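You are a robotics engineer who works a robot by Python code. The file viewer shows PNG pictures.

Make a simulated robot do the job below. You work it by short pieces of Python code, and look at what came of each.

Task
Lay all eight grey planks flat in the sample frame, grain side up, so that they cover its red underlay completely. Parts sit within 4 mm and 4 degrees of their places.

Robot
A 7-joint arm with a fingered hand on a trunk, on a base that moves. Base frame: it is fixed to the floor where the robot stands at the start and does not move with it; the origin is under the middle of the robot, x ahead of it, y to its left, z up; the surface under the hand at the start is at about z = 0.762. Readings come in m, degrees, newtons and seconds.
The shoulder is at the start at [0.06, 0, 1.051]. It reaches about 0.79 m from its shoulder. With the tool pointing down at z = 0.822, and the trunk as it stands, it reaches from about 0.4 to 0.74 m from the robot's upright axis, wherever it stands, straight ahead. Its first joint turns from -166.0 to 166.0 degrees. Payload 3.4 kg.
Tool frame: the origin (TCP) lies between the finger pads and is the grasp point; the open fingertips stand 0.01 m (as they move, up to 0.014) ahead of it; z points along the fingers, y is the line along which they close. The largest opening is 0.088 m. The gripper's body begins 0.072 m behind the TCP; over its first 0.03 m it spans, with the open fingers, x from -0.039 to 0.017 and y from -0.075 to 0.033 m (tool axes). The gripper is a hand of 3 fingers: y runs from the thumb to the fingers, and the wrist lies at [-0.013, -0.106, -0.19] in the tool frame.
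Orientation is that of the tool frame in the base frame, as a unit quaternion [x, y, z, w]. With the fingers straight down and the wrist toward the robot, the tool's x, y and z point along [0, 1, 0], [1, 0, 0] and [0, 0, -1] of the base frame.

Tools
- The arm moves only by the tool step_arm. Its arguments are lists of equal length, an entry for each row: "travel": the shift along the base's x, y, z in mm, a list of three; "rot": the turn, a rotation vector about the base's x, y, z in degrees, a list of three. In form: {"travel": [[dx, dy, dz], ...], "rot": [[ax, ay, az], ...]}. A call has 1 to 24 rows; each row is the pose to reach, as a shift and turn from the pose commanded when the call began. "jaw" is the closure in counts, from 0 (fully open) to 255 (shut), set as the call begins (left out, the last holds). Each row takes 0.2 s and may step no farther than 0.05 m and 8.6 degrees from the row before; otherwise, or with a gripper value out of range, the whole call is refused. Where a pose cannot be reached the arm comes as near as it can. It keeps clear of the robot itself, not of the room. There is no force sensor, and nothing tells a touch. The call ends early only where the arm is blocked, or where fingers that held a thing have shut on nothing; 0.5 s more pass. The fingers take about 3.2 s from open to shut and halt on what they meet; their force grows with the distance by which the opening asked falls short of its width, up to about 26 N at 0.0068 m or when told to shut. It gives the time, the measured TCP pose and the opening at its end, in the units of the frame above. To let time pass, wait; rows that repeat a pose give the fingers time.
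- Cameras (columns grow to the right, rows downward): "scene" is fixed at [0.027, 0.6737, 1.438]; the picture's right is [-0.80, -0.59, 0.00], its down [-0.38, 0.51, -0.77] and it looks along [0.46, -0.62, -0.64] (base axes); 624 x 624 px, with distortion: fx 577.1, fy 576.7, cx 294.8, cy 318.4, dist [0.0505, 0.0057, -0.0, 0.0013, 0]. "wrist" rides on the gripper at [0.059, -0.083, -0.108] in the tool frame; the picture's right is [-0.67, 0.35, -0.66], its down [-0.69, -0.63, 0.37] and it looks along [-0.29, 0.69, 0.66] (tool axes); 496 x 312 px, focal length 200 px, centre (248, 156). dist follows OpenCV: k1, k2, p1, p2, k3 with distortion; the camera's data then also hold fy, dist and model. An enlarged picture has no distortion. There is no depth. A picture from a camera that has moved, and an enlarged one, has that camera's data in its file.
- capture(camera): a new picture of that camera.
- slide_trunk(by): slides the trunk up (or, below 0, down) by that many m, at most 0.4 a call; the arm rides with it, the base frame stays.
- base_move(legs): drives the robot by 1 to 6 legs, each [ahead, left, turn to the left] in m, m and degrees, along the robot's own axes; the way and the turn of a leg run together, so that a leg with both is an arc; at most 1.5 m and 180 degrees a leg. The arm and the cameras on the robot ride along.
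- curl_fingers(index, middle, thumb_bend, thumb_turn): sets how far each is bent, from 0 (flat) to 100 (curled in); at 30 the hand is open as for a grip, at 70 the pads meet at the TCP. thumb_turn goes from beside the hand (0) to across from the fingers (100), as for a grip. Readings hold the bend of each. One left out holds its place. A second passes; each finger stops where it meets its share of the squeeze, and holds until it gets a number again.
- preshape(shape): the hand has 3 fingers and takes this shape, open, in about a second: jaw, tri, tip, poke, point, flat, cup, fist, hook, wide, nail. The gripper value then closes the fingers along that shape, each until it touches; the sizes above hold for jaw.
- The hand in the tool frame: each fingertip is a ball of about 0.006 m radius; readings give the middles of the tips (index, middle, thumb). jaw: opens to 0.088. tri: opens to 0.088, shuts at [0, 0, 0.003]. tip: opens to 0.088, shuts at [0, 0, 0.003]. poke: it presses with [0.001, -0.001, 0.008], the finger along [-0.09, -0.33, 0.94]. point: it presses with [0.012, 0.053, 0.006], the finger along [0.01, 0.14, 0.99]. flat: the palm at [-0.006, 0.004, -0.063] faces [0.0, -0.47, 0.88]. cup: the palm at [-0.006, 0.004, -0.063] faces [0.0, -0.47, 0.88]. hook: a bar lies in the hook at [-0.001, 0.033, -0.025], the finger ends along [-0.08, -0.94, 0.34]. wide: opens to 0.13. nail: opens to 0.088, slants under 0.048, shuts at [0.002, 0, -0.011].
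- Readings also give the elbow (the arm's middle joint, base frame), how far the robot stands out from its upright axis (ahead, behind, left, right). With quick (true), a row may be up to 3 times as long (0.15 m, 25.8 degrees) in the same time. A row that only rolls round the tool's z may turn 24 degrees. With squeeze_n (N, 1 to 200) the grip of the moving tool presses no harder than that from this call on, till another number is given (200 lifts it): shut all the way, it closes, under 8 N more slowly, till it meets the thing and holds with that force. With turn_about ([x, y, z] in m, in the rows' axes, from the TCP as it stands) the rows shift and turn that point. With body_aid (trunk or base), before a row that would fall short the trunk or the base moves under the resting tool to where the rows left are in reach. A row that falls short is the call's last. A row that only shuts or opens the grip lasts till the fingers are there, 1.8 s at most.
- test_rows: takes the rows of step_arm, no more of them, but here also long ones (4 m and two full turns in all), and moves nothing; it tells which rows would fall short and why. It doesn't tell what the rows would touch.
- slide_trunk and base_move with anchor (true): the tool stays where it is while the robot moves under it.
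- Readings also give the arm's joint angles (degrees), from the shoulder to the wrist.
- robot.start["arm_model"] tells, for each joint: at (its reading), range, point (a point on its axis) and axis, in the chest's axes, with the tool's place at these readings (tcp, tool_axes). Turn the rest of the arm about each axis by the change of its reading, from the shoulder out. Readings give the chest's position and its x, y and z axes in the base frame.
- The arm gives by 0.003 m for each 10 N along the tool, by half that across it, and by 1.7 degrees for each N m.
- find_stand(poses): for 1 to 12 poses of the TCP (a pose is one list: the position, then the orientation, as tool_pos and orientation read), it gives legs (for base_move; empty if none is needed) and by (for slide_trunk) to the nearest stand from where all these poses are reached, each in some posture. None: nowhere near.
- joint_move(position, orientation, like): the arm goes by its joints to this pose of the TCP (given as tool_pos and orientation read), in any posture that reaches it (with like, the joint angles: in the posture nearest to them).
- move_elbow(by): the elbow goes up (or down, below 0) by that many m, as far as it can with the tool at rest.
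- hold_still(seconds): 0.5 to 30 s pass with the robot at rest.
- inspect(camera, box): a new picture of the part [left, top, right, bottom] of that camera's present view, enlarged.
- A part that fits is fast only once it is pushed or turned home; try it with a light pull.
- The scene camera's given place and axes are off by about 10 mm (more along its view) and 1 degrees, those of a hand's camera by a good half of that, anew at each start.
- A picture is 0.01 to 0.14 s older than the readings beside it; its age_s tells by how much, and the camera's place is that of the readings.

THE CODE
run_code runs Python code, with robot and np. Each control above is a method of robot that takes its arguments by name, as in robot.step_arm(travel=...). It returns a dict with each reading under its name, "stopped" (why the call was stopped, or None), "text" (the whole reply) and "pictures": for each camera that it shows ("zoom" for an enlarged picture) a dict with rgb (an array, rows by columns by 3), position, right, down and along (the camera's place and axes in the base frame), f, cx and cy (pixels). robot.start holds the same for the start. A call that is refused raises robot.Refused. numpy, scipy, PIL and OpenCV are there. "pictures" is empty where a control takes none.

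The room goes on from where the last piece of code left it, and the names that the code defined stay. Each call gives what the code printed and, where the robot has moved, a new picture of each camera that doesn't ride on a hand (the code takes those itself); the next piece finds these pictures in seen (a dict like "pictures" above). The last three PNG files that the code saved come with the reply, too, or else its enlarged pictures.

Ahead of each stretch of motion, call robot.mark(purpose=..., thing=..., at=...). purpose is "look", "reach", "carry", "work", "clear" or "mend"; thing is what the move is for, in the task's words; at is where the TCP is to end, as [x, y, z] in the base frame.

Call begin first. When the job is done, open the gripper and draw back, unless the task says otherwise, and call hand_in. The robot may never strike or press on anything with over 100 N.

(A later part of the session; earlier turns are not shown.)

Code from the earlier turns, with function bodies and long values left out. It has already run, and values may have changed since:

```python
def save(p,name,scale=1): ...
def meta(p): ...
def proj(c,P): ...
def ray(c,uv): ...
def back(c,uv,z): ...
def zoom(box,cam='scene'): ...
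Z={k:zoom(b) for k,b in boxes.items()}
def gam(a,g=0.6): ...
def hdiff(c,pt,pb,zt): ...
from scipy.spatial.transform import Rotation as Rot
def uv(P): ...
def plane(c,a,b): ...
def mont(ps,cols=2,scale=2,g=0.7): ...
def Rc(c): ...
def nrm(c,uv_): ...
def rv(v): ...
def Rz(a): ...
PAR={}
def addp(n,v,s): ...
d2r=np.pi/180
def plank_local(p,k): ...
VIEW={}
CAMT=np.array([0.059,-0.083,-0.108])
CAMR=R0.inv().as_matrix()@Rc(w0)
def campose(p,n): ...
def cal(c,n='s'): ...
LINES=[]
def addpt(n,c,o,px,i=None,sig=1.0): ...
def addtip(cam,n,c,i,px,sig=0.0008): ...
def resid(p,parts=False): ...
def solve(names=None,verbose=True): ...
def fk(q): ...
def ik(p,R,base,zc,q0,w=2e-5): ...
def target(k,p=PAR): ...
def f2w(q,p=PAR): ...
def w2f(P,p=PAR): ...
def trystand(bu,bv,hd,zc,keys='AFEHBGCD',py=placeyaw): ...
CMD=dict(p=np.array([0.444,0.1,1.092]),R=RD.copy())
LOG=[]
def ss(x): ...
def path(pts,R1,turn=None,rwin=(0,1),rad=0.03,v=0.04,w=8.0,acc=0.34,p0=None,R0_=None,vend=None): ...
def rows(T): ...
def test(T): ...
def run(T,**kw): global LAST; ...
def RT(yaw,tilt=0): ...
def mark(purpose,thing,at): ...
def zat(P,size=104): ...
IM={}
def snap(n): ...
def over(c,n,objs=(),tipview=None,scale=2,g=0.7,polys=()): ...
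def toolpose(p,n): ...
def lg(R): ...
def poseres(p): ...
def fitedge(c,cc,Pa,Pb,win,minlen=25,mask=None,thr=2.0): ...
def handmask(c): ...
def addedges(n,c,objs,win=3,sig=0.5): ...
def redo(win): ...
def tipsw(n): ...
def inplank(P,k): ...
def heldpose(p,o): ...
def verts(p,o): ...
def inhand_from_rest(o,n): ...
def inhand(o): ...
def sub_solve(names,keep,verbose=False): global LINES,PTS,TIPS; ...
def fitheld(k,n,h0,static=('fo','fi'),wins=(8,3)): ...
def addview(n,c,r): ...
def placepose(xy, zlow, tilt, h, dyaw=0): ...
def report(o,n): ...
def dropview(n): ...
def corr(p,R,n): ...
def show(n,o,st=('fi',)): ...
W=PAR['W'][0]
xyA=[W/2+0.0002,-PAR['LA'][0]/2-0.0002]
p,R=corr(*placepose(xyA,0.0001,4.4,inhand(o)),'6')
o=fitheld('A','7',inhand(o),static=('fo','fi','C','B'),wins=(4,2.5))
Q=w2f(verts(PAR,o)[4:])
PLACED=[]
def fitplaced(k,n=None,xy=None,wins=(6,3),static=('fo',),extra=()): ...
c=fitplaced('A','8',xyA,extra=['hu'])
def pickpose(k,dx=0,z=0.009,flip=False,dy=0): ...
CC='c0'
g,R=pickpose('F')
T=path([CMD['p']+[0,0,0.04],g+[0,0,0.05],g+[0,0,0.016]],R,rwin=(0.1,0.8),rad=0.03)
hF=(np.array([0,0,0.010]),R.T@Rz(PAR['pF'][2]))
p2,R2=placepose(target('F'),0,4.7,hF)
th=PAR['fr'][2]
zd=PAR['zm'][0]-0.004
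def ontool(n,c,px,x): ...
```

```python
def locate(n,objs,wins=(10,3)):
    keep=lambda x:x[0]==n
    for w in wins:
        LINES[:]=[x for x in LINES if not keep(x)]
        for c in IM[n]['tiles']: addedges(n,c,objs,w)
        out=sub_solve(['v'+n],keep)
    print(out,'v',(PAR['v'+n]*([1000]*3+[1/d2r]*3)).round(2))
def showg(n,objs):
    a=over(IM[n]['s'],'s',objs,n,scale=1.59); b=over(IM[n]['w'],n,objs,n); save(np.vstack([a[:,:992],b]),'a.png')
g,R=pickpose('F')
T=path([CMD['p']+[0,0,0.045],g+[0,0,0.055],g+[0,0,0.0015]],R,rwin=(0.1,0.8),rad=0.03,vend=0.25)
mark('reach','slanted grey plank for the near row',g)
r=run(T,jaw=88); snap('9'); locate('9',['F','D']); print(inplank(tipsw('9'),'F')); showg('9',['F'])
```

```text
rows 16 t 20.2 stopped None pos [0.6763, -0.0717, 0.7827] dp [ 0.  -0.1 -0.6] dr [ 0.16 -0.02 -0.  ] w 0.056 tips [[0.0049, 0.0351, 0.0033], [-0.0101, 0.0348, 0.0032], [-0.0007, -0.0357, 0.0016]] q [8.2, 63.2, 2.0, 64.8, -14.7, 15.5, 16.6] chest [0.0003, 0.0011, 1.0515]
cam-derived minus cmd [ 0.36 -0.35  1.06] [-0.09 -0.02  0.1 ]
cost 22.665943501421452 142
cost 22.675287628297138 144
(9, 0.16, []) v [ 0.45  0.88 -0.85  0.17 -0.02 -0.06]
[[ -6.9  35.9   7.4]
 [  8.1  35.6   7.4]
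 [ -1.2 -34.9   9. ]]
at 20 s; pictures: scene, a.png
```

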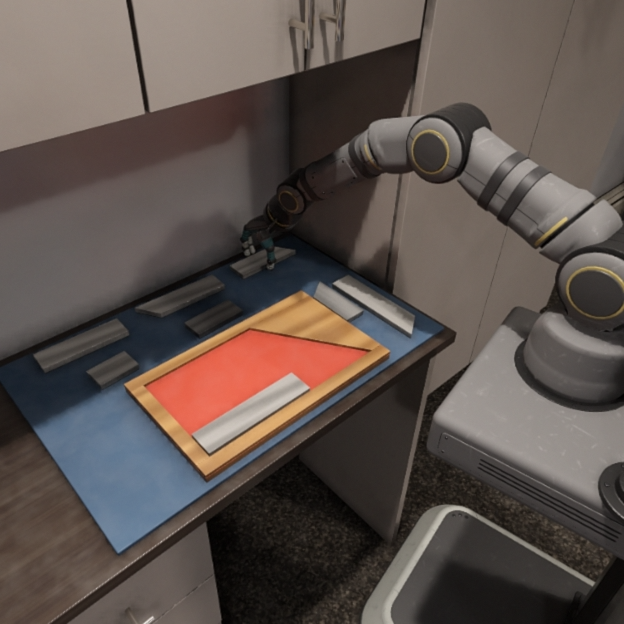

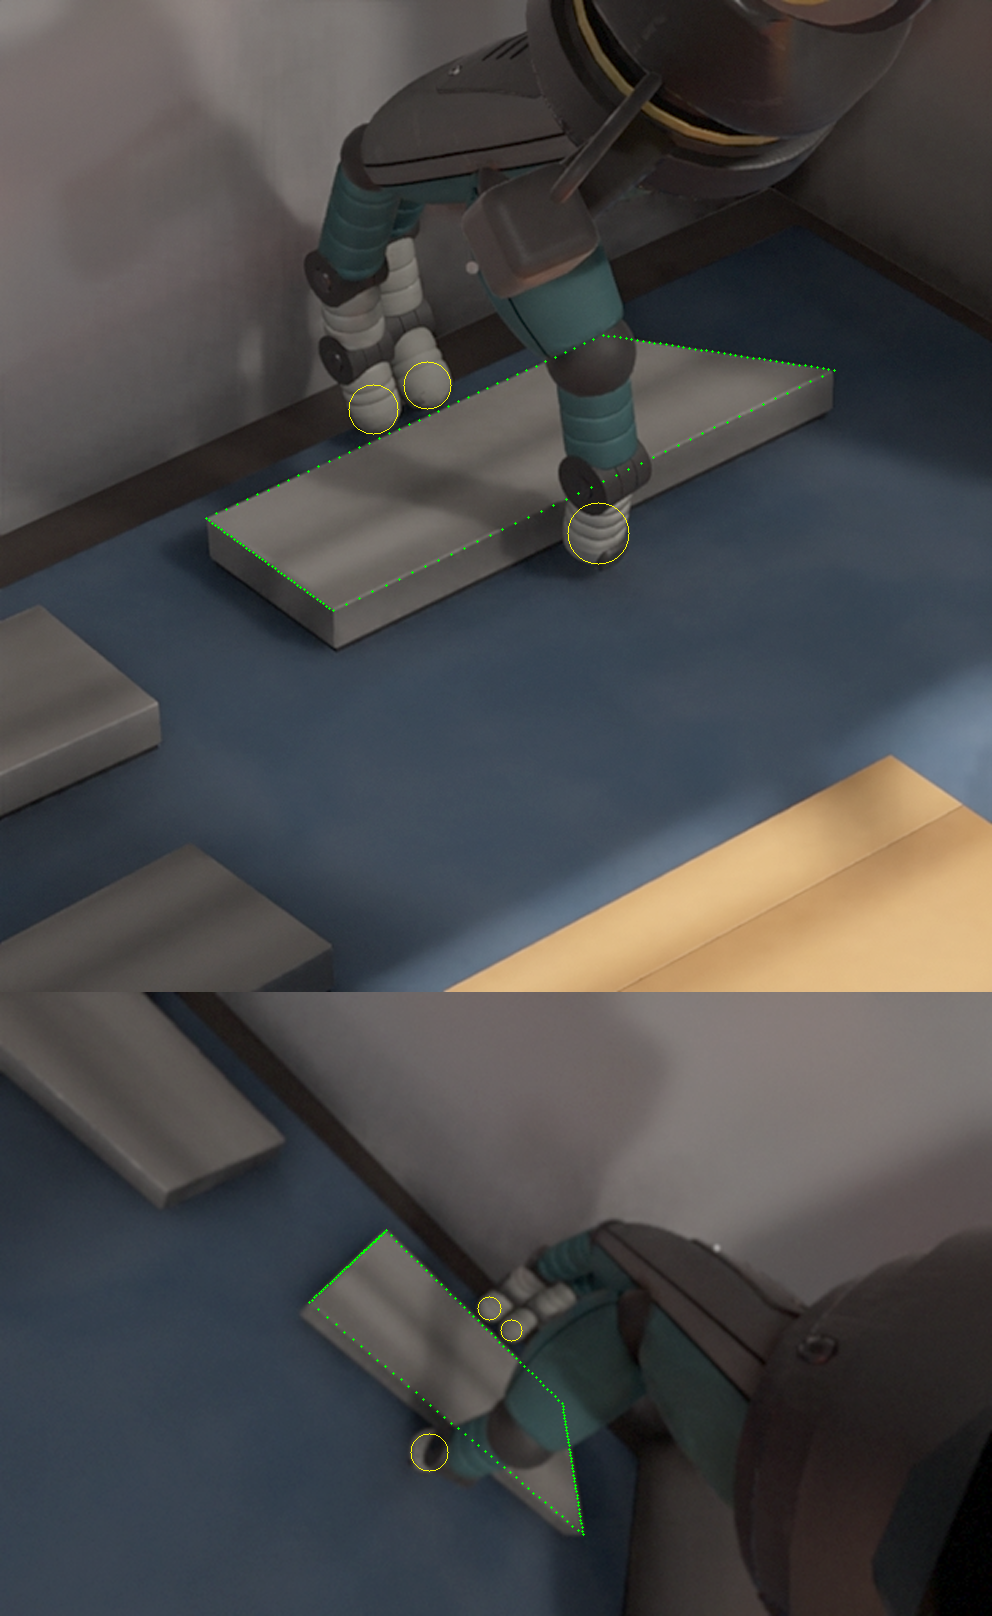

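```python
def grip(k,n,static,dp=(0,0,0),src=None):
    g=CMD['p']+dp
    r=run([(g,CMD['R'])]*(1 if not np.any(dp) else 5),jaw=255,squeeze_n=12); snap(n)
    o=fitheld(k,n,inhand_from_rest(src or k,n),static=static,wins=(10,3)); return o,r
addtip('s','9',IM['9']['s'],1,np.array([426,384])*2/1.59)
c=fitplaced('A')
o,r=grip('F','10',('D',))
hF=inhand(o); xyF=target('F')[:2]+[0.0004,0]; print(xyF)
p,R=placepose(xyF,0.012,4.0,hF); p=p-PAR['c0'][:3]
T=path([CMD['p']+[0,0,0.05],p+[0,0,0.025],p],R,rwin=(0.15,0.85),rad=0.025,acc=0.25)
tr=test(T+[(p-[0,0,0.013],R)])
if 'every row' in tr['text'] and 0.037<r['width']<0.043:
    mark('carry','slanted grey plank for the near row',p-[0,0,0.012])
    r=run(T); snap('11'); o=fitheld('F','11',hF,static=('fo','fi','A_in')); report(o,'11'); show('11',o,('fi','A_in'))
```

```text
cost 20.987552525335587 131
cost 20.986813153611145 131
(4, 0.07, []) A_in [[45.88, -0.94, 10.47], [45.3, -190.48, 10.47], [0.91, -190.34, 10.47], [1.5, -0.8, 10.47]]
rows 1 t 21.8 stopped None pos [0.6765, -0.0717, 0.7829] dp [ 0.2 -0.1 -0.4] dr [ 0.07 -0.09 -0.  ] w 0.0386 tips [[0.0052, 0.0264, 0.0028], [-0.0097, 0.0261, 0.0026], [0.0002, -0.0258, 0.003]] q [8.2, 63.2, 1.9, 64.8, -14.7, 15.4, 16.6] chest [0.0003, 0.0011, 1.0515]
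cam-derived minus cmd [ 0.36 -0.35  1.06] [-0.09 -0.02  0.1 ]
cost 24.04320165595385 168
cost 24.062630139266563 168
(12, 0.17, []) h [-1.    1.06 -0.82  0.15 -0.22  0.15] v [ 0.45  0.87 -0.67  0.16 -0.06 -0.09]
tips in plank [[-7.1, 25.9, 7.8], [7.8, 25.6, 8.0], [-2.2, -26.3, 7.7]]
[ 0.0232 -0.2531]
15 every row is in reach
fingertips at the last pose, as now bent (base frame): [[0.412, 0.103, 0.79], [0.409, 0.089, 0.79], [0.36, 0.109, 0.794]]
rows 14 t 23.2 stopped stopped in row 4: the held thing left the tool; the commanded pose is now the measured one pos [0.6432, -0.0511, 0.8335] dp [ 258.1 -155.4   25.8] dr [-0.75 -3.54  0.12] w 0.0151 tips [[0.0044, 0.0123, 0.0032], [-0.0088, 0.0143, 0.0025], [-0.0005, -0.0132, 0.0025]] q [4.8, 48.7, -0.5, 81.0, -14.5, 14.3, 19.5] chest [0.0002, 0.0012, 1.0515]
t: 23.2
tool_pos: [0.6432, -0.0511, 0.8335]
orientation: [0.775, 0.632, -0.002, -0.004]
width: 0.0151
shape: jaw
bend: [64.0, 63.0, 63.0, 100.0]
fingertips: [[0.0044, 0.0123, 0.0032], [-0.0088, 0.0143, 0.0025], [-0.0005, -0.0132, 0.0025]]
joint angles: [4.8, 48.7, -0.5, 81.0, -14.5, 14.3, 19.5]
elbow: [0.2771, -0.0193, 1.1977]
joints allow a turn about the tool's z of: [70.0, -70.0]
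trunk travel left (down, up): [-0.524, 0.066]
robot x, y, heading: [-0.0014, 0.0011, -0.2]
stands out: [0.688, 0.245, 0.24, 0.237]
chest position: [0.0002, 0.0012, 1.0515]
chest axes: [[1.0, 0.0, -0.0001], [0.0, 1.0, -0.0004], [0.0001, 0.0004, 1.0]]
stopped in row 4: the held thing left the tool; the commanded pose is now the measured one
cam-derived minus cmd [ 0.36 -0.35  1.06] [-0.09 -0.02  0.1 ]
cost 1993.439038397243 164
cost 1994.4499306730017 164
(4, 1.27, [(('11', 'A_in', 0), [-3.2, 0.5])]) h [-0.    0.01 -0.01  0.    0.16 -0.17] v [ 0.19 -5.87 -5.62 -0.61 -3.3   0.16]
tips in plank [[-6.4, 11.7, 7.4], [6.8, 13.8, 8.2], [-1.5, -13.7, 8.2]]
bottom corners in frame [[47.35, -196.53, 7.85], [47.52, -306.18, 7.59], [3.18, -335.89, 8.0], [2.96, -196.6, 8.32]]
tips in frame [[37.1, -252.4, 15.3], [39.1, -265.6, 15.9], [11.6, -257.4, 16.3]]
at 24 s; pictures: scene, a.png
```

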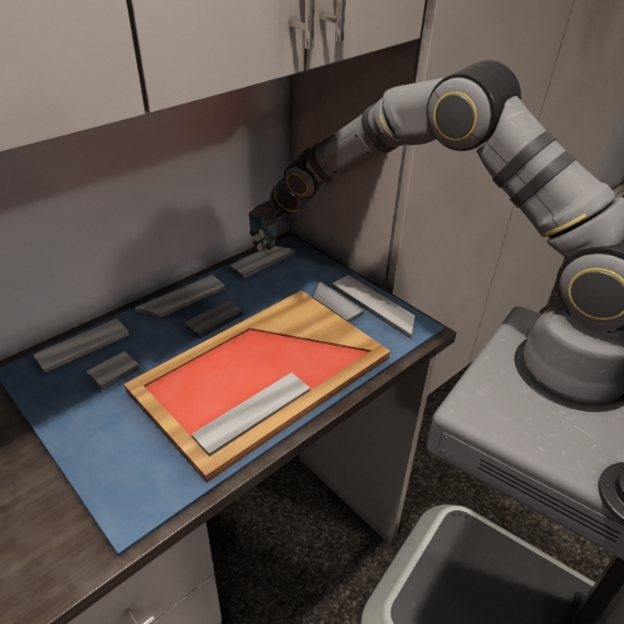

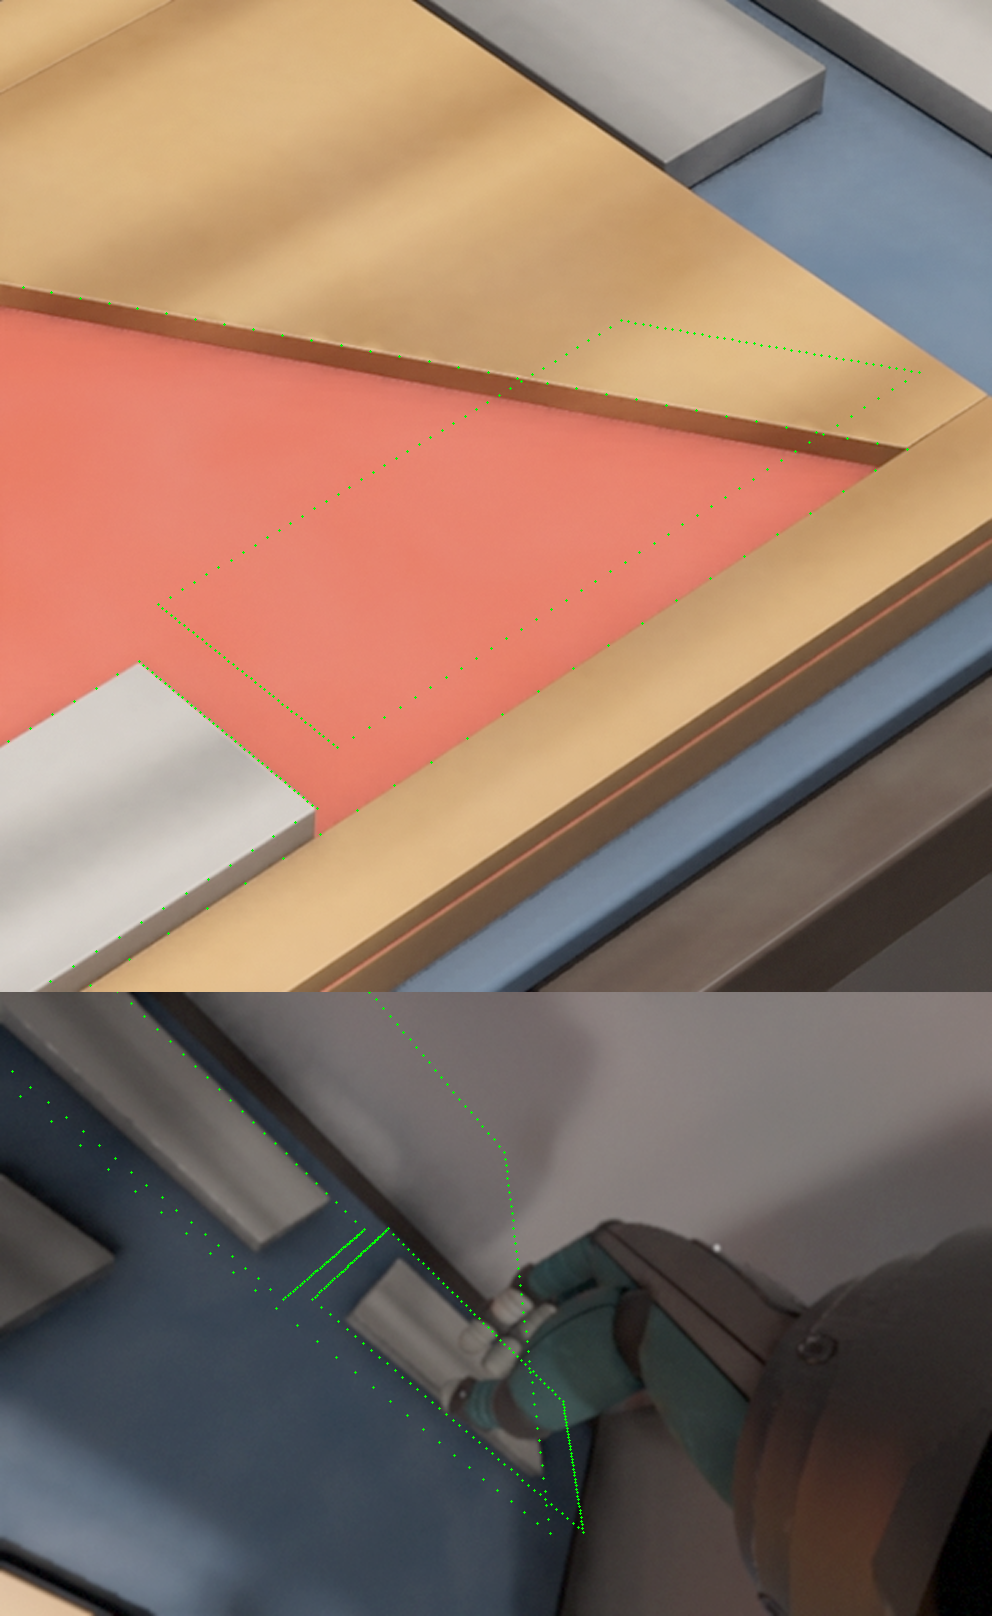

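```python
dropview('11')
def resync():
    w=robot.capture(camera='wrist')['pictures']['wrist']; Rt=Rc(w)@(rv(PAR['ct'][3:])@CAMR).T; pt=w['position']-Rt@(CAMT+PAR['ct'][:3])
    tr=robot.test_rows(travel=[[0,0,0]],rot=[[0,0,0]]); print(tr['text'])
    Rq=Rot.from_quat(LAST['orientation']).as_matrix(); print(pt,LAST['tool_pos'],lg(Rt@Rq.T)/d2r)
    CMD.update(p=(pt+LAST['tool_pos'])/2-PAR['c0'][:3],R=rv(-PAR['c0'][3:])@rv(lg(Rt@Rq.T)/2)@Rq)
resync()
c=zat(verts(PAR,'F')[:4].mean(0))
save(np.hstack([over(IM['10']['s'],'s',['F@10'],'10',scale=1.5,g=0.55),over(c,'s',['F'],scale=1.5,g=0.55)]),'a.png')
save(np.vstack([over(IM['10']['tip'],'10',[],None,g=0.5),over(IM['3']['tip'],'3',[],None,g=0.6)]),'b.png')
for c_,r_ in LOG: print(r_['t'],r_['width'],r_['bend'],r_['fingertips'])
```

```text
every row is in reach
fingertips at the last pose, as now bent (base frame): [[0.651, -0.047, 0.831], [0.648, -0.061, 0.831], [0.633, -0.049, 0.832]]
[ 0.6416 -0.0511  0.8331] [0.6432, -0.0511, 0.8335] [-0.0517  0.0329  0.0434]
4.4 0.0596 [43.0, 43.0, 43.0, 99.0] [[0.0052, 0.0354, 0.0042], [-0.0091, 0.0358, 0.0033], [-0.0007, -0.0355, 0.003]]
6.3 0.0596 [43.0, 43.0, 43.0, 99.0] [[0.0052, 0.0354, 0.0042], [-0.0091, 0.0358, 0.0033], [-0.0007, -0.0355, 0.003]]
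7.9 0.0396 [53.0, 53.0, 50.0, 100.0] [[0.0055, 0.0254, 0.0029], [-0.0094, 0.025, 0.0031], [0.0006, -0.0266, 0.002]]
9.4 0.0395 [53.0, 53.0, 50.0, 100.0] [[0.0055, 0.0254, 0.0029], [-0.0094, 0.025, 0.0031], [0.0006, -0.0266, 0.002]]
12.8 0.0395 [53.0, 53.0, 51.0, 100.0] [[0.0055, 0.0254, 0.0029], [-0.0094, 0.025, 0.0031], [0.0006, -0.0266, 0.002]]
13.9 0.0393 [53.0, 53.0, 51.0, 100.0] [[0.0055, 0.0254, 0.0029], [-0.0094, 0.025, 0.0031], [0.0006, -0.0266, 0.002]]
15.2 0.0394 [53.0, 53.0, 51.0, 100.0] [[0.0055, 0.0254, 0.0029], [-0.0094, 0.025, 0.0031], [0.0006, -0.0266, 0.002]]
16.5 0.0545 [46.0, 46.0, 45.0, 99.0] [[0.0049, 0.0333, 0.0031], [-0.0106, 0.0333, 0.003], [-0.0007, -0.0357, 0.0016]]
20.2 0.056 [44.0, 44.0, 46.0, 99.0] [[0.0049, 0.0351, 0.0033], [-0.0101, 0.0348, 0.0032], [-0.0007, -0.0357, 0.0016]]
21.8 0.0386 [52.0, 52.0, 53.0, 100.0] [[0.0052, 0.0264, 0.0028], [-0.0097, 0.0261, 0.0026], [0.0002, -0.0258, 0.003]]
23.2 0.0151 [64.0, 63.0, 63.0, 100.0] [[0.0044, 0.0123, 0.0032], [-0.0088, 0.0143, 0.0025], [-0.0005, -0.0132, 0.0025]]
at 24 s; pictures: scene, a.png, b.png
```

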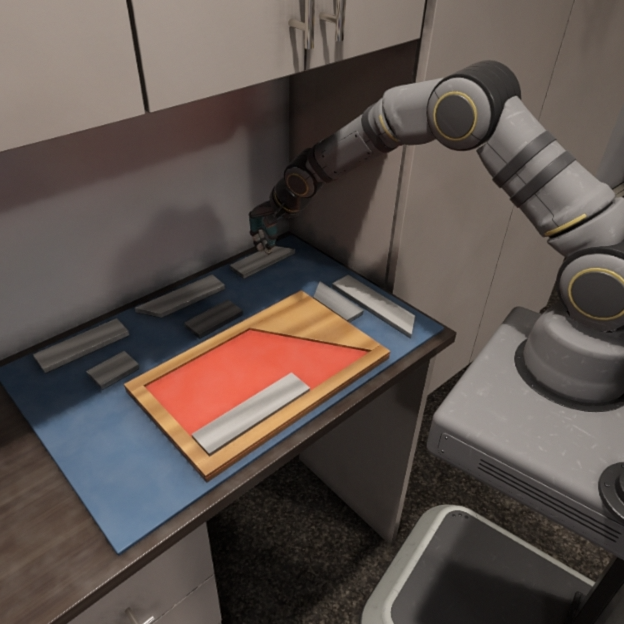

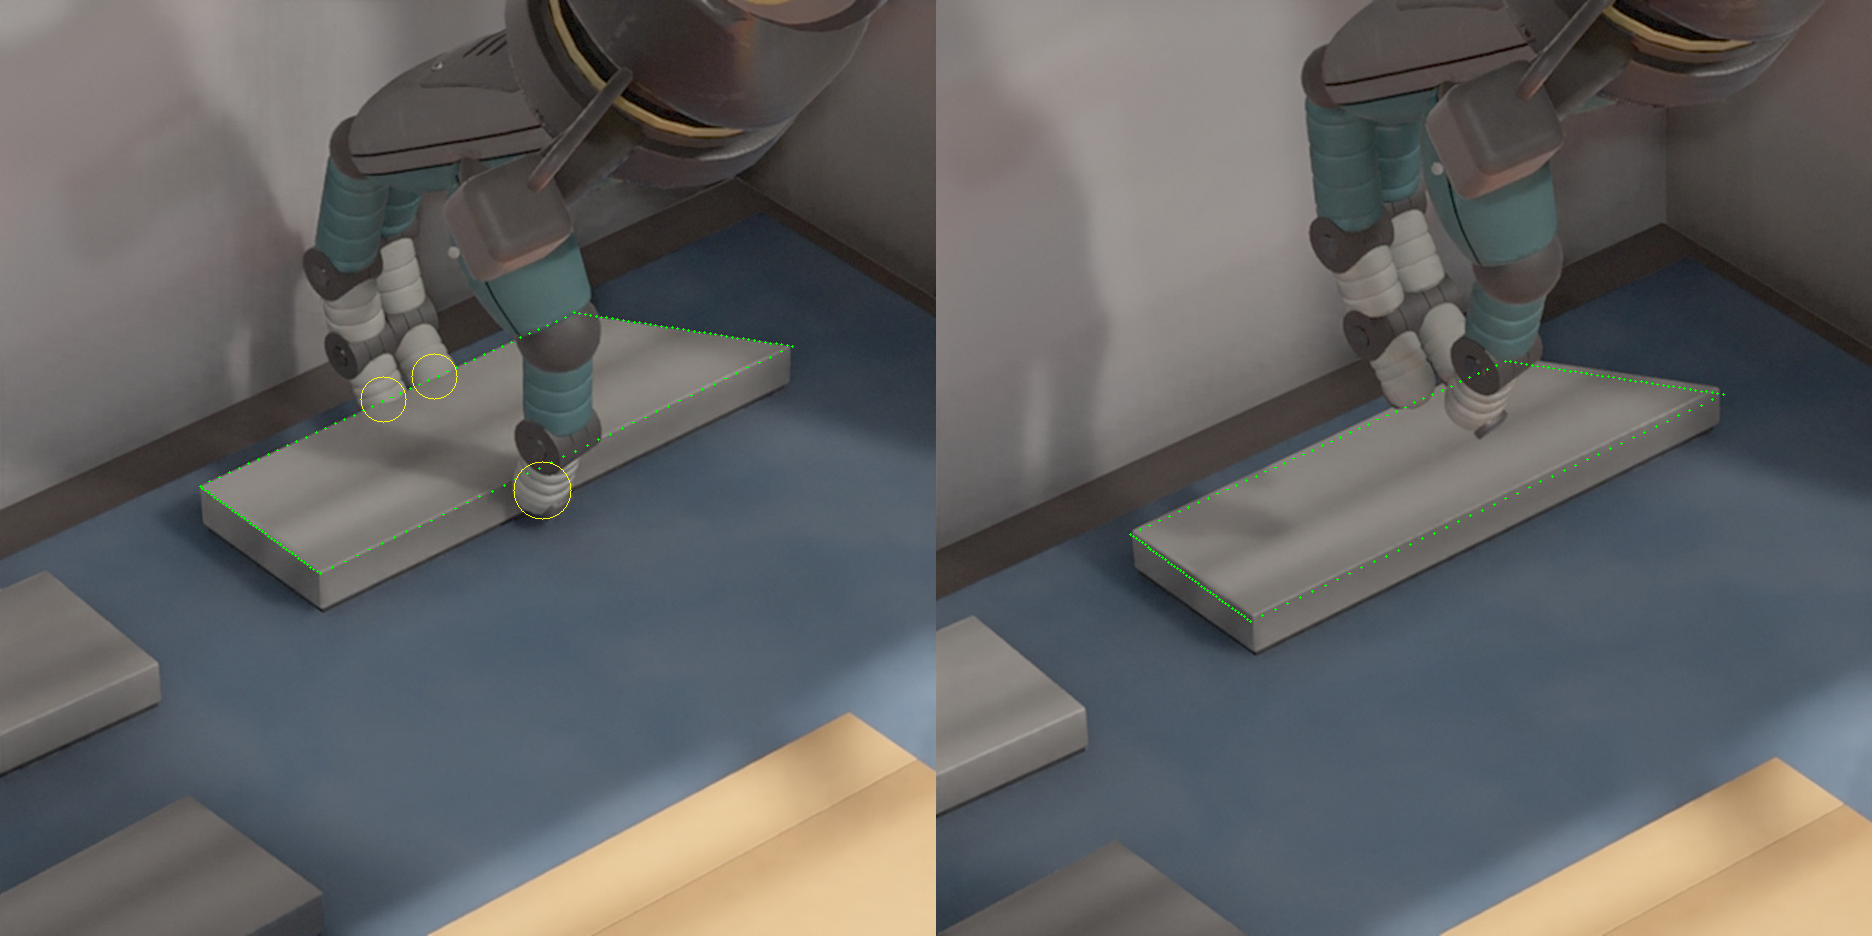

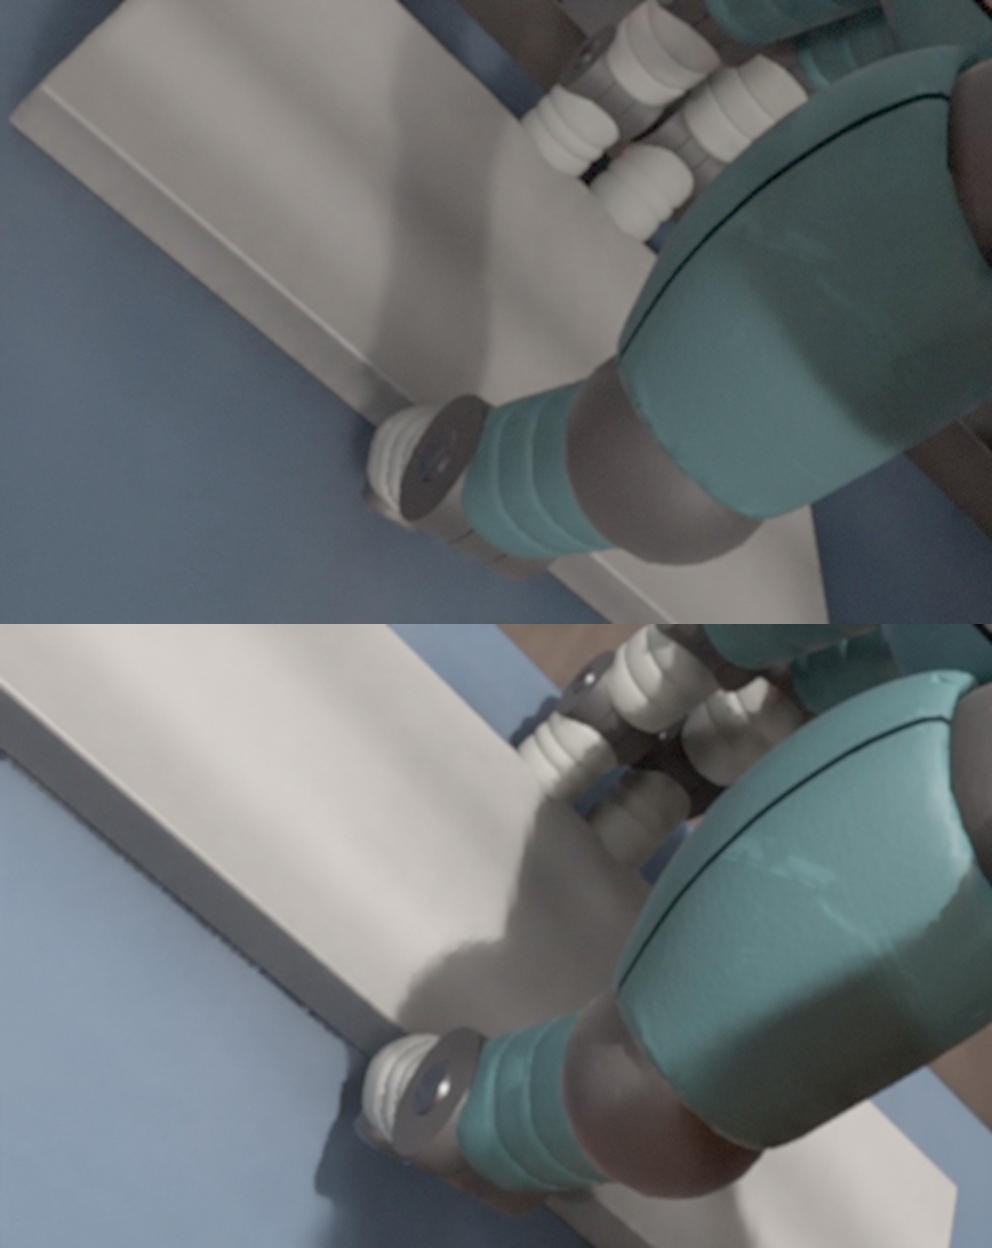

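```python
def refit(k,name,src=None,wins=(8,3),d=(0,0,0)):
    addp('p'+name,PAR['p'+(src or k)]+d,[.02,.02,.2]); c=zat(verts(PAR,name)[:4].mean(0),130 if k in 'AHDB' else 104); keep=lambda x:x[1]==name
    for w in wins:
        LINES[:]=[x for x in LINES if not keep(x)]; addedges('s',c,[name],w); out=sub_solve(['p'+name],keep)
    print(out,(PAR['p'+name]-PAR['p'+k])*[1000,1000,1/d2r]); return c
_run0=run
def run(T,**kw):
    r=_run0(T,**kw)
    if r['stopped']: resync(); raise RuntimeError('stopped')
    return r
refit('F','F2')
addp('c1',PAR['c0'],[.001]*3+[.15*d2r]*3); CC='c1'
_snap0=snap
def snap(n):
    w=robot.capture(camera='wrist')['pictures']['wrist']; addview(n,w,LAST); VIEW[n]['cmd']=dict(CMD); VIEW[n]['c']=CC
    IM[n]=dict(w=w,s=zat(np.array(LAST['tool_pos'])-[0,0,0.01]),tiles=[zoom([x,y,x+165,y+104],'wrist') for y in (0,104,208) for x in (0,165)]+[zoom([330,0,495,104],'wrist')],tip=zoom([150,140,315,244],'wrist'))
g,R=pickpose('F2',z=0.0094); g=g-[0.0004,0.0008,0]
T=path([g+[0,0,0.035],g],R,rwin=(0,0.7),rad=0.02,v=0.0085,acc=0.5)
print([round(p[2]-g[2],4) for p,_ in T])
mark('mend','slanted grey plank for the near row',g)
r=run(T,jaw=88); snap('12'); locate('12',['F2','D']); print(inplank(tipsw('12'),'F2'),r['bend']); showg('12',['F2'])
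```

```text
cost 22.215015819420408 143
cost 22.2154704037916 143
(4, 0.08, []) [ 1.3839 -1.5934  0.5888]
[np.float64(0.049), np.float64(0.0466), np.float64(0.0439), np.float64(0.0411), np.float64(0.0374), np.float64(0.0319), np.float64(0.0248), np.float64(0.0168), np.float64(0.0088), np.float64(0.0024), np.float64(0.0)]
rows 11 t 26.4 stopped None pos [0.6779, -0.0752, 0.7835] dp [ 0.7 -1.2  1.3] dr [ 0.07 -0.09 -0.18] w 0.0563 tips [[0.0056, 0.0333, 0.0041], [-0.0094, 0.0353, 0.0031], [-0.0005, -0.0363, 0.0019]] q [9.0, 63.6, 2.6, 64.0, -14.3, 15.6, 15.0] chest [0.0003, 0.0011, 1.0515]
cost 28.45480516483233 166
cost 28.510412266628933 168
(9, 0.22, []) v [ 0.93 -0.18 -0.05  0.11 -0.1  -0.16]
[[ -5.7  34.5   6.3]
 [  9.3  36.5   7.3]
 [  0.3 -35.1   8.4]] [44.0, 44.0, 46.0, 99.0]
at 26 s; pictures: scene, a.png
```

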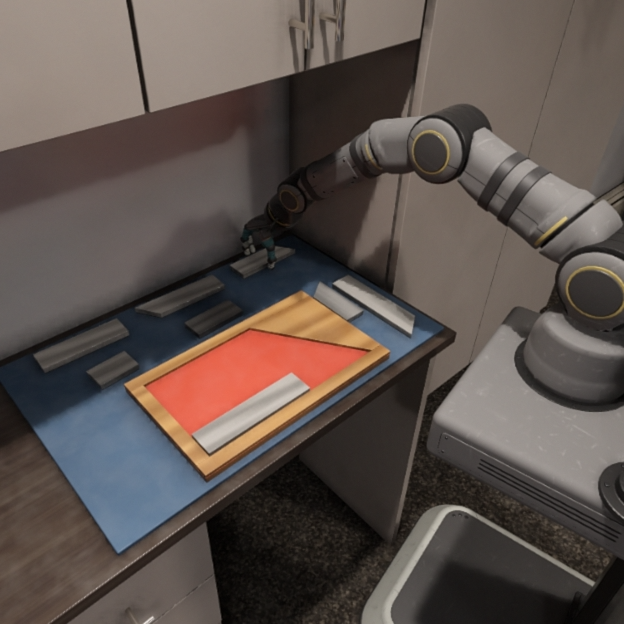

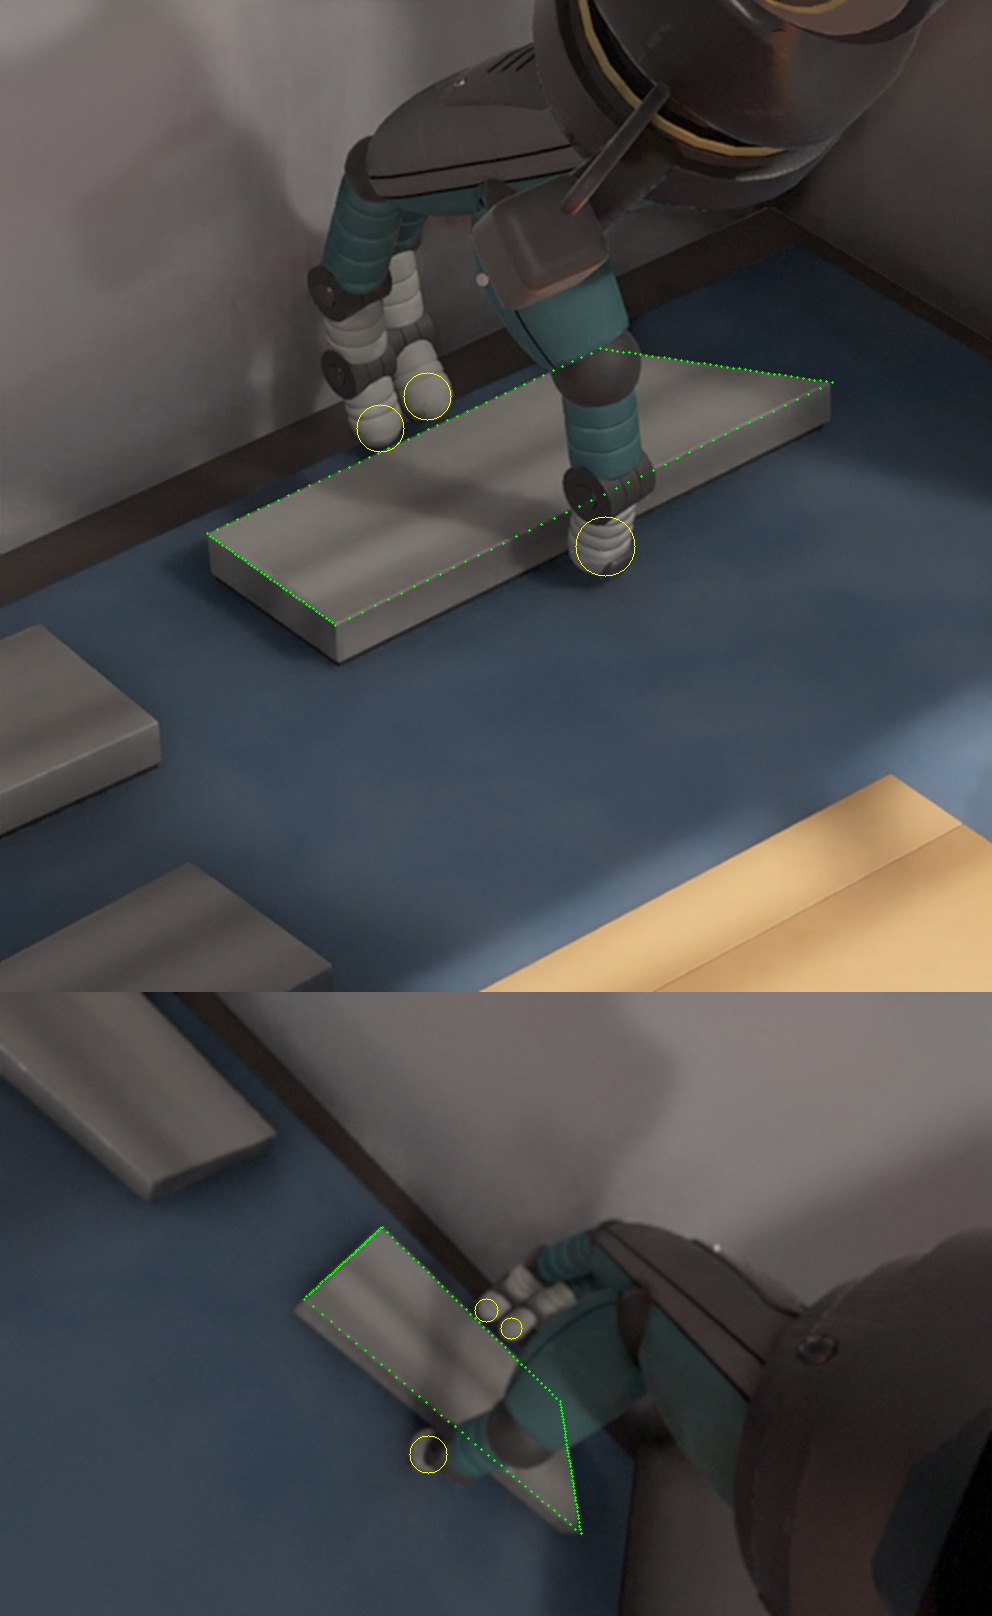

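```python
def grip(k,n,static,dp=(0,0,0),src=None,sq=8):
    g=CMD['p']+dp
    r=run([(g,CMD['R'])]*(1 if not np.any(dp) else 5),jaw=255,squeeze_n=sq); snap(n)
    o=fitheld(k,n,inhand_from_rest(src or k,n),static=static,wins=(10,3))
    print('TCP over mat',round((toolpose(PAR,n)[0][2]-PAR['zm'][0])*1000,2),'plank bottom',((verts(PAR,o)[4:,2]-PAR['zm'][0])*1000).round(2),r['bend'])
    return o,r
o,r=grip('F','13',('D',),dp=(0,0,-0.002),src='F2')
c1=zoom([180,190,263,242],'wrist');c2=zoom([210,140,293,192],'wrist')
save(np.vstack([over(c1,'13',[o],'13',g=0.5),over(c2,'13',[o],'13',g=0.5)]),'b.png')
```

```text
rows 5 t 28.0 stopped None pos [0.6766, -0.0739, 0.7822] dp [-0.6  0.1  2. ] dr [ 0.07 -0.09 -0.18] w 0.0393 tips [[0.0049, 0.0243, 0.0043], [-0.0091, 0.0252, 0.0026], [0.0005, -0.0281, 0.0028]] q [9.1, 63.7, 2.6, 64.2, -14.3, 15.4, 15.0] chest [0.0003, 0.0011, 1.0515]
cost 30.429609150213878 192
cost 30.518157229413816 194
(13, 0.22, []) h [ 0.14 -0.78  0.33  0.17 -0.15  0.64] v [-0.04 -0.38  0.51  0.1  -0.03 -0.25]
tips in plank [[-4.6, 25.4, 4.4], [9.4, 26.2, 6.1], [-0.7, -27.0, 6.0]]
TCP over mat 8.91 plank bottom [0.2  0.29 0.18 0.06] [53.0, 53.0, 52.0, 100.0]
at 28 s; pictures: scene, b.png
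```

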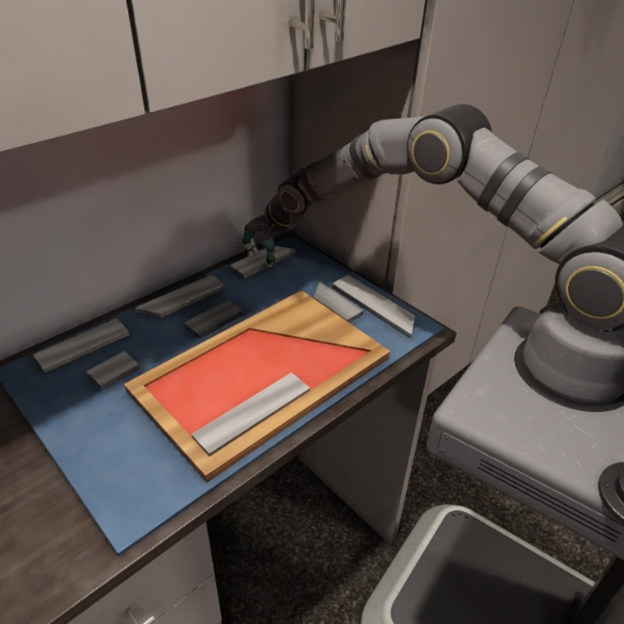

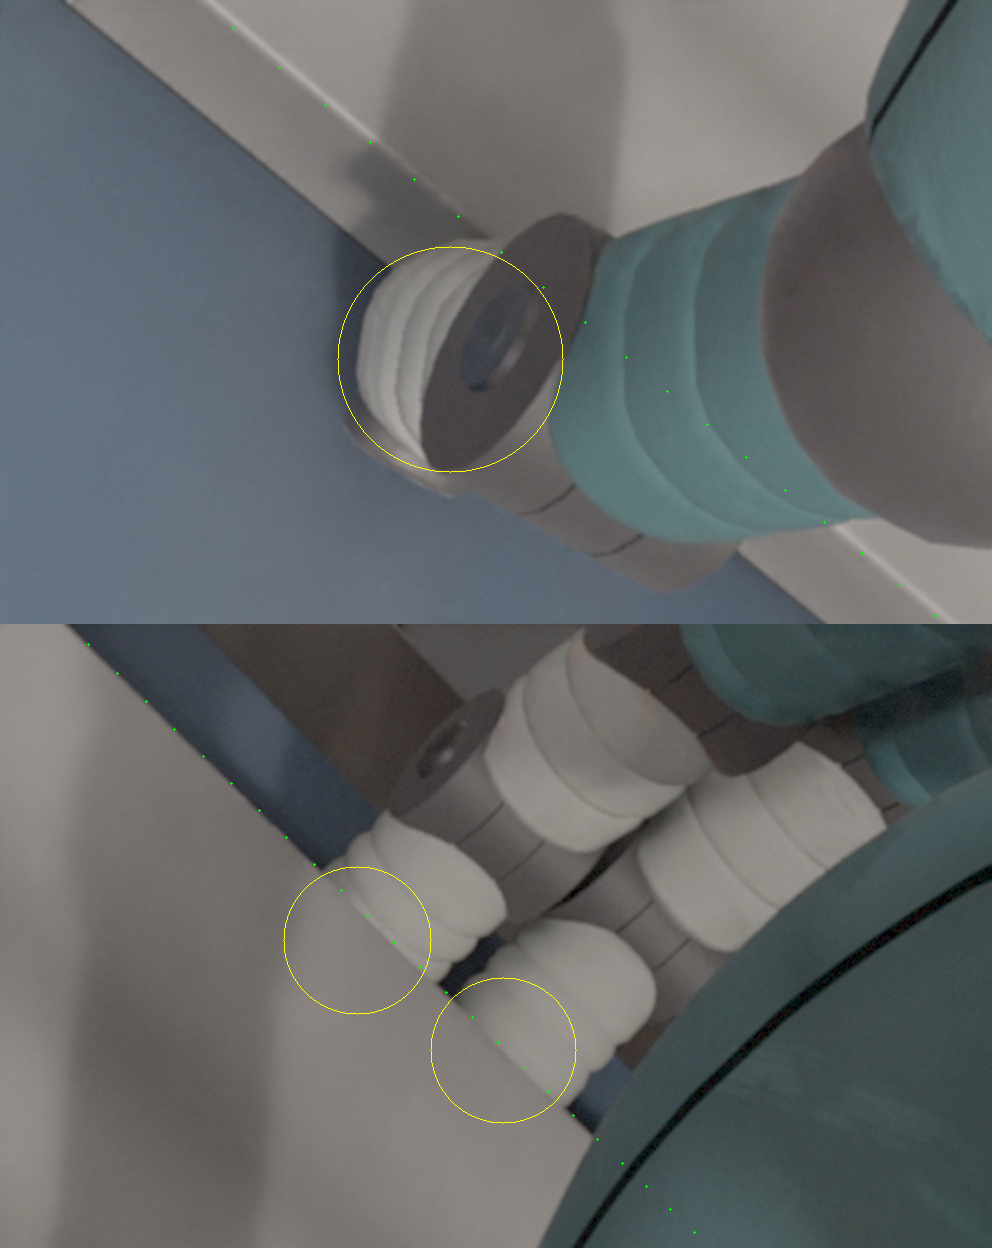

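```python
hF=inhand(o); g=CMD['p'].copy(); R=CMD['R'].copy()
mark('carry','slanted grey plank for the near row',f2w([*xyF,0.012]))
r=run([(g+[0,0,z],R) for z in (0.003,0.009,0.017,0.025,0.030)]); snap('14'); o=fitheld('F','14',hF,static=('D','E'),wins=(10,3)); show('14',o)
```

```text
rows 5 t 29.5 stopped None pos [0.6767, -0.0741, 0.8124] dp [-0.5 -0.1  2.2] dr [ 0.07 -0.09 -0.18] w 0.0383 tips [[0.0049, 0.0243, 0.0043], [-0.0103, 0.0245, 0.0037], [0.0002, -0.0282, 0.0033]] q [9.3, 59.6, 3.3, 65.8, -14.0, 18.0, 14.4] chest [0.0003, 0.0011, 1.0515]
cost 37.313691033179765 210
cost 37.310235711680676 210
(15, 0.41, []) h [-0.04  0.16  0.44 -0.08 -0.49 -0.36] v [ 0.81  0.88  0.52  0.13 -0.07 -0.18]
tips in plank [[-4.8, 25.2, 4.9], [10.4, 25.4, 5.3], [-0.3, -27.3, 5.9]]
at 29 s; pictures: scene, a.png
```

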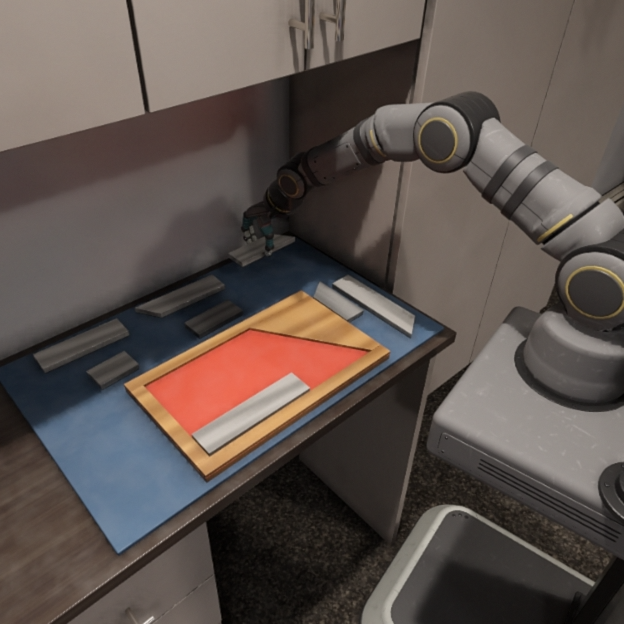

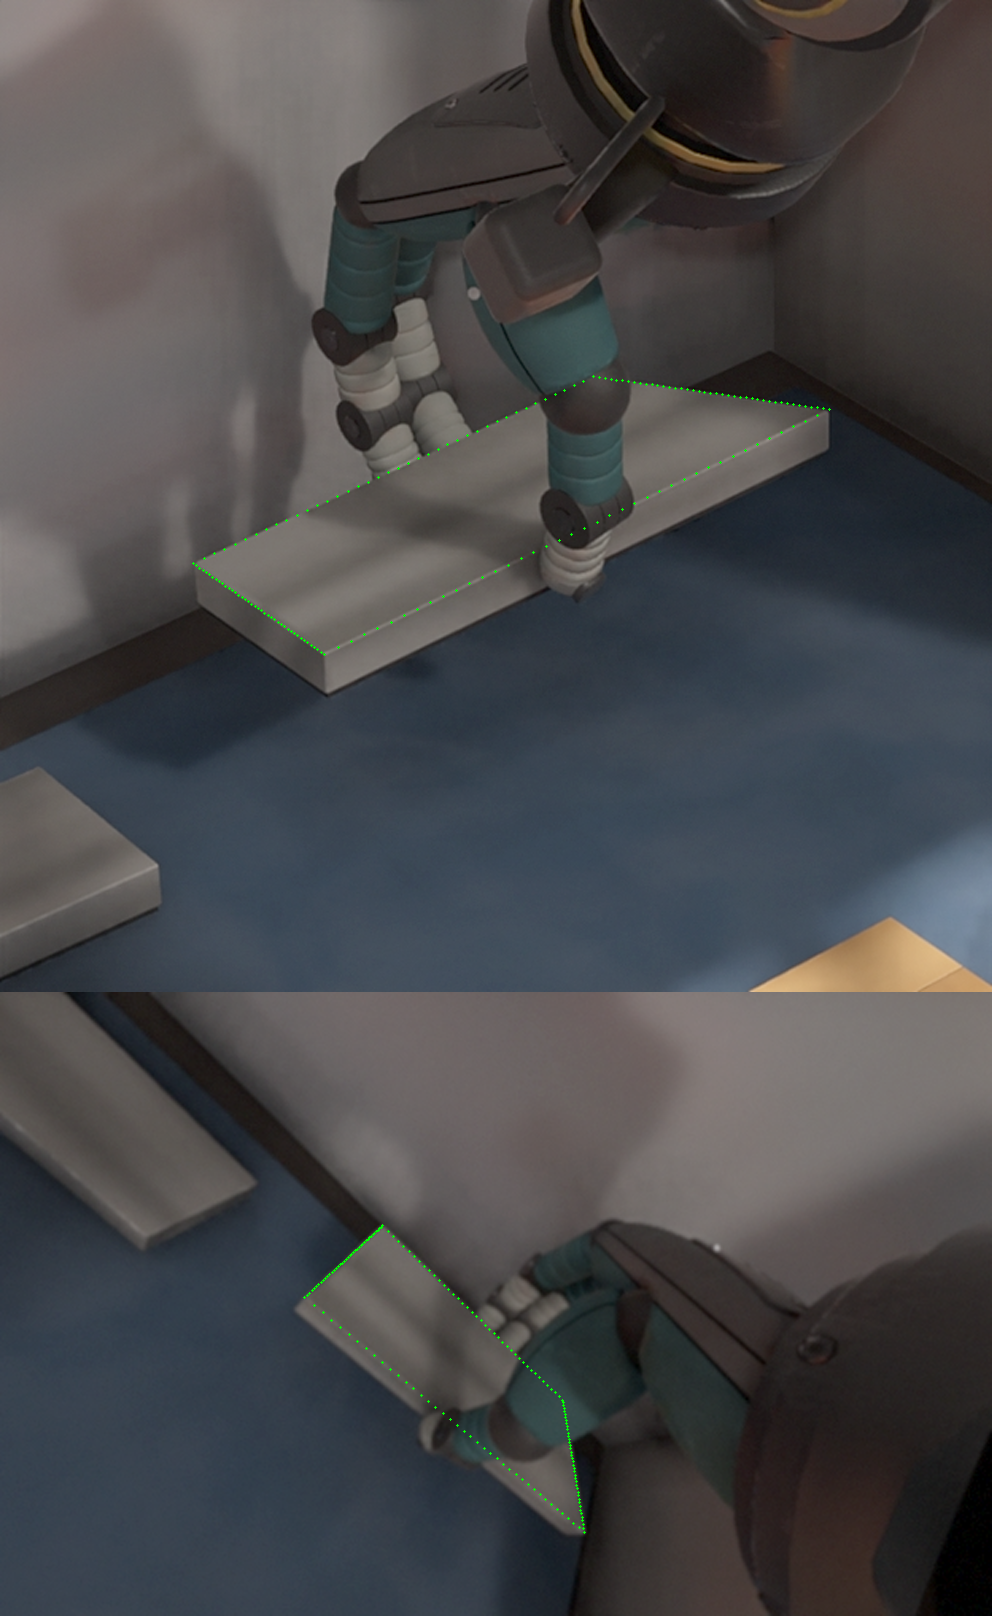

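```python
hF=inhand(o)
def slantgap(Q):
    l=PAR['fd'][1]; s=PAR['sl'][0]; return (Q[:,1]+l-s*Q[:,0])
def report(o,n):
    Q=w2f(verts(PAR,o)[4:])
    print('bottom corners in frame',(Q*1000).round(2).tolist(),'slant gap along',(slantgap(Q)[1:3]*1000).round(2)); print('tips in frame',(w2f(tipsw(n))*1000).round(1).tolist())
def slant_xy(k,left,xnear):
    W=PAR['W'][0]; x=xnear+W/2; ye=w2f(verts(PAR,left)[1:3])[:,1].min(); yr=-PAR['fd'][1]+PAR['sl'][0]*x
    print('length clearance',round((ye-yr-PAR['L'+k][0])*1000,2)); return np.array([x,(ye+yr)/2])
xyF=slant_xy('F','A_in',0.0006); print(xyF)
p,R=placepose(xyF,0.015,5.6,hF); p=p-PAR[CC][:3]
T=path([p+[0,0,0.022],p],R,rwin=(0,0.85),rad=0.02,acc=0.25)
tr=test(T+[(p-[0,0,0.015],R)])
if 'every row' in tr['text']:
    mark('carry','slanted grey plank for the near row',p-[0,0,0.014])
    r=run(T); snap('15'); o=fitheld('F','15',hF,static=('fo','fi','A_in')); report(o,'15'); show('15',o,('fi','A_in'))
```

```text
length clearance 1.15
[ 0.0228 -0.2533]
14 every row is in reach
fingertips at the last pose, as now bent (base frame): [[0.41, 0.102, 0.79], [0.408, 0.087, 0.791], [0.358, 0.108, 0.796]]
rows 13 t 32.8 stopped None pos [0.3868, 0.1019, 0.8111] dp [0.9 0.  1.4] dr [-0.4  -0.1  -0.13] w 0.0381 tips [[0.0058, 0.0249, 0.0044], [-0.0103, 0.0245, 0.0037], [-0.0008, -0.0271, 0.0013]] q [-73.1, 28.2, -49.4, 139.8, 1.1, -3.0, 42.8] chest [-0.0012, 0.0013, 1.05]
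cost 39.93909983248963 248
cost 43.943262679793264 252
(30, 0.58, [(('15', 'fi', 3), [-0.9, 3.2])]) h [-0.56 -0.53 -0.12 -0.06 -0.28  1.63] v [ 0.61  0.38  0.65 -0.19 -0.03 -0.24]
tips in plank [[-5.5, 26.5, 4.7], [10.6, 25.6, 5.2], [-0.5, -25.7, 7.7]]
bottom corners in frame [[43.35, -190.61, 15.41], [46.25, -300.22, 16.16], [2.87, -330.98, 20.66], [-0.81, -191.75, 19.71]] slant gap along [ 0.21 -1.59]
tips in frame [[49.6, -247.2, 20.1], [49.2, -263.3, 20.8], [-1.9, -253.5, 28.2]]
at 33 s; pictures: scene, a.png
```

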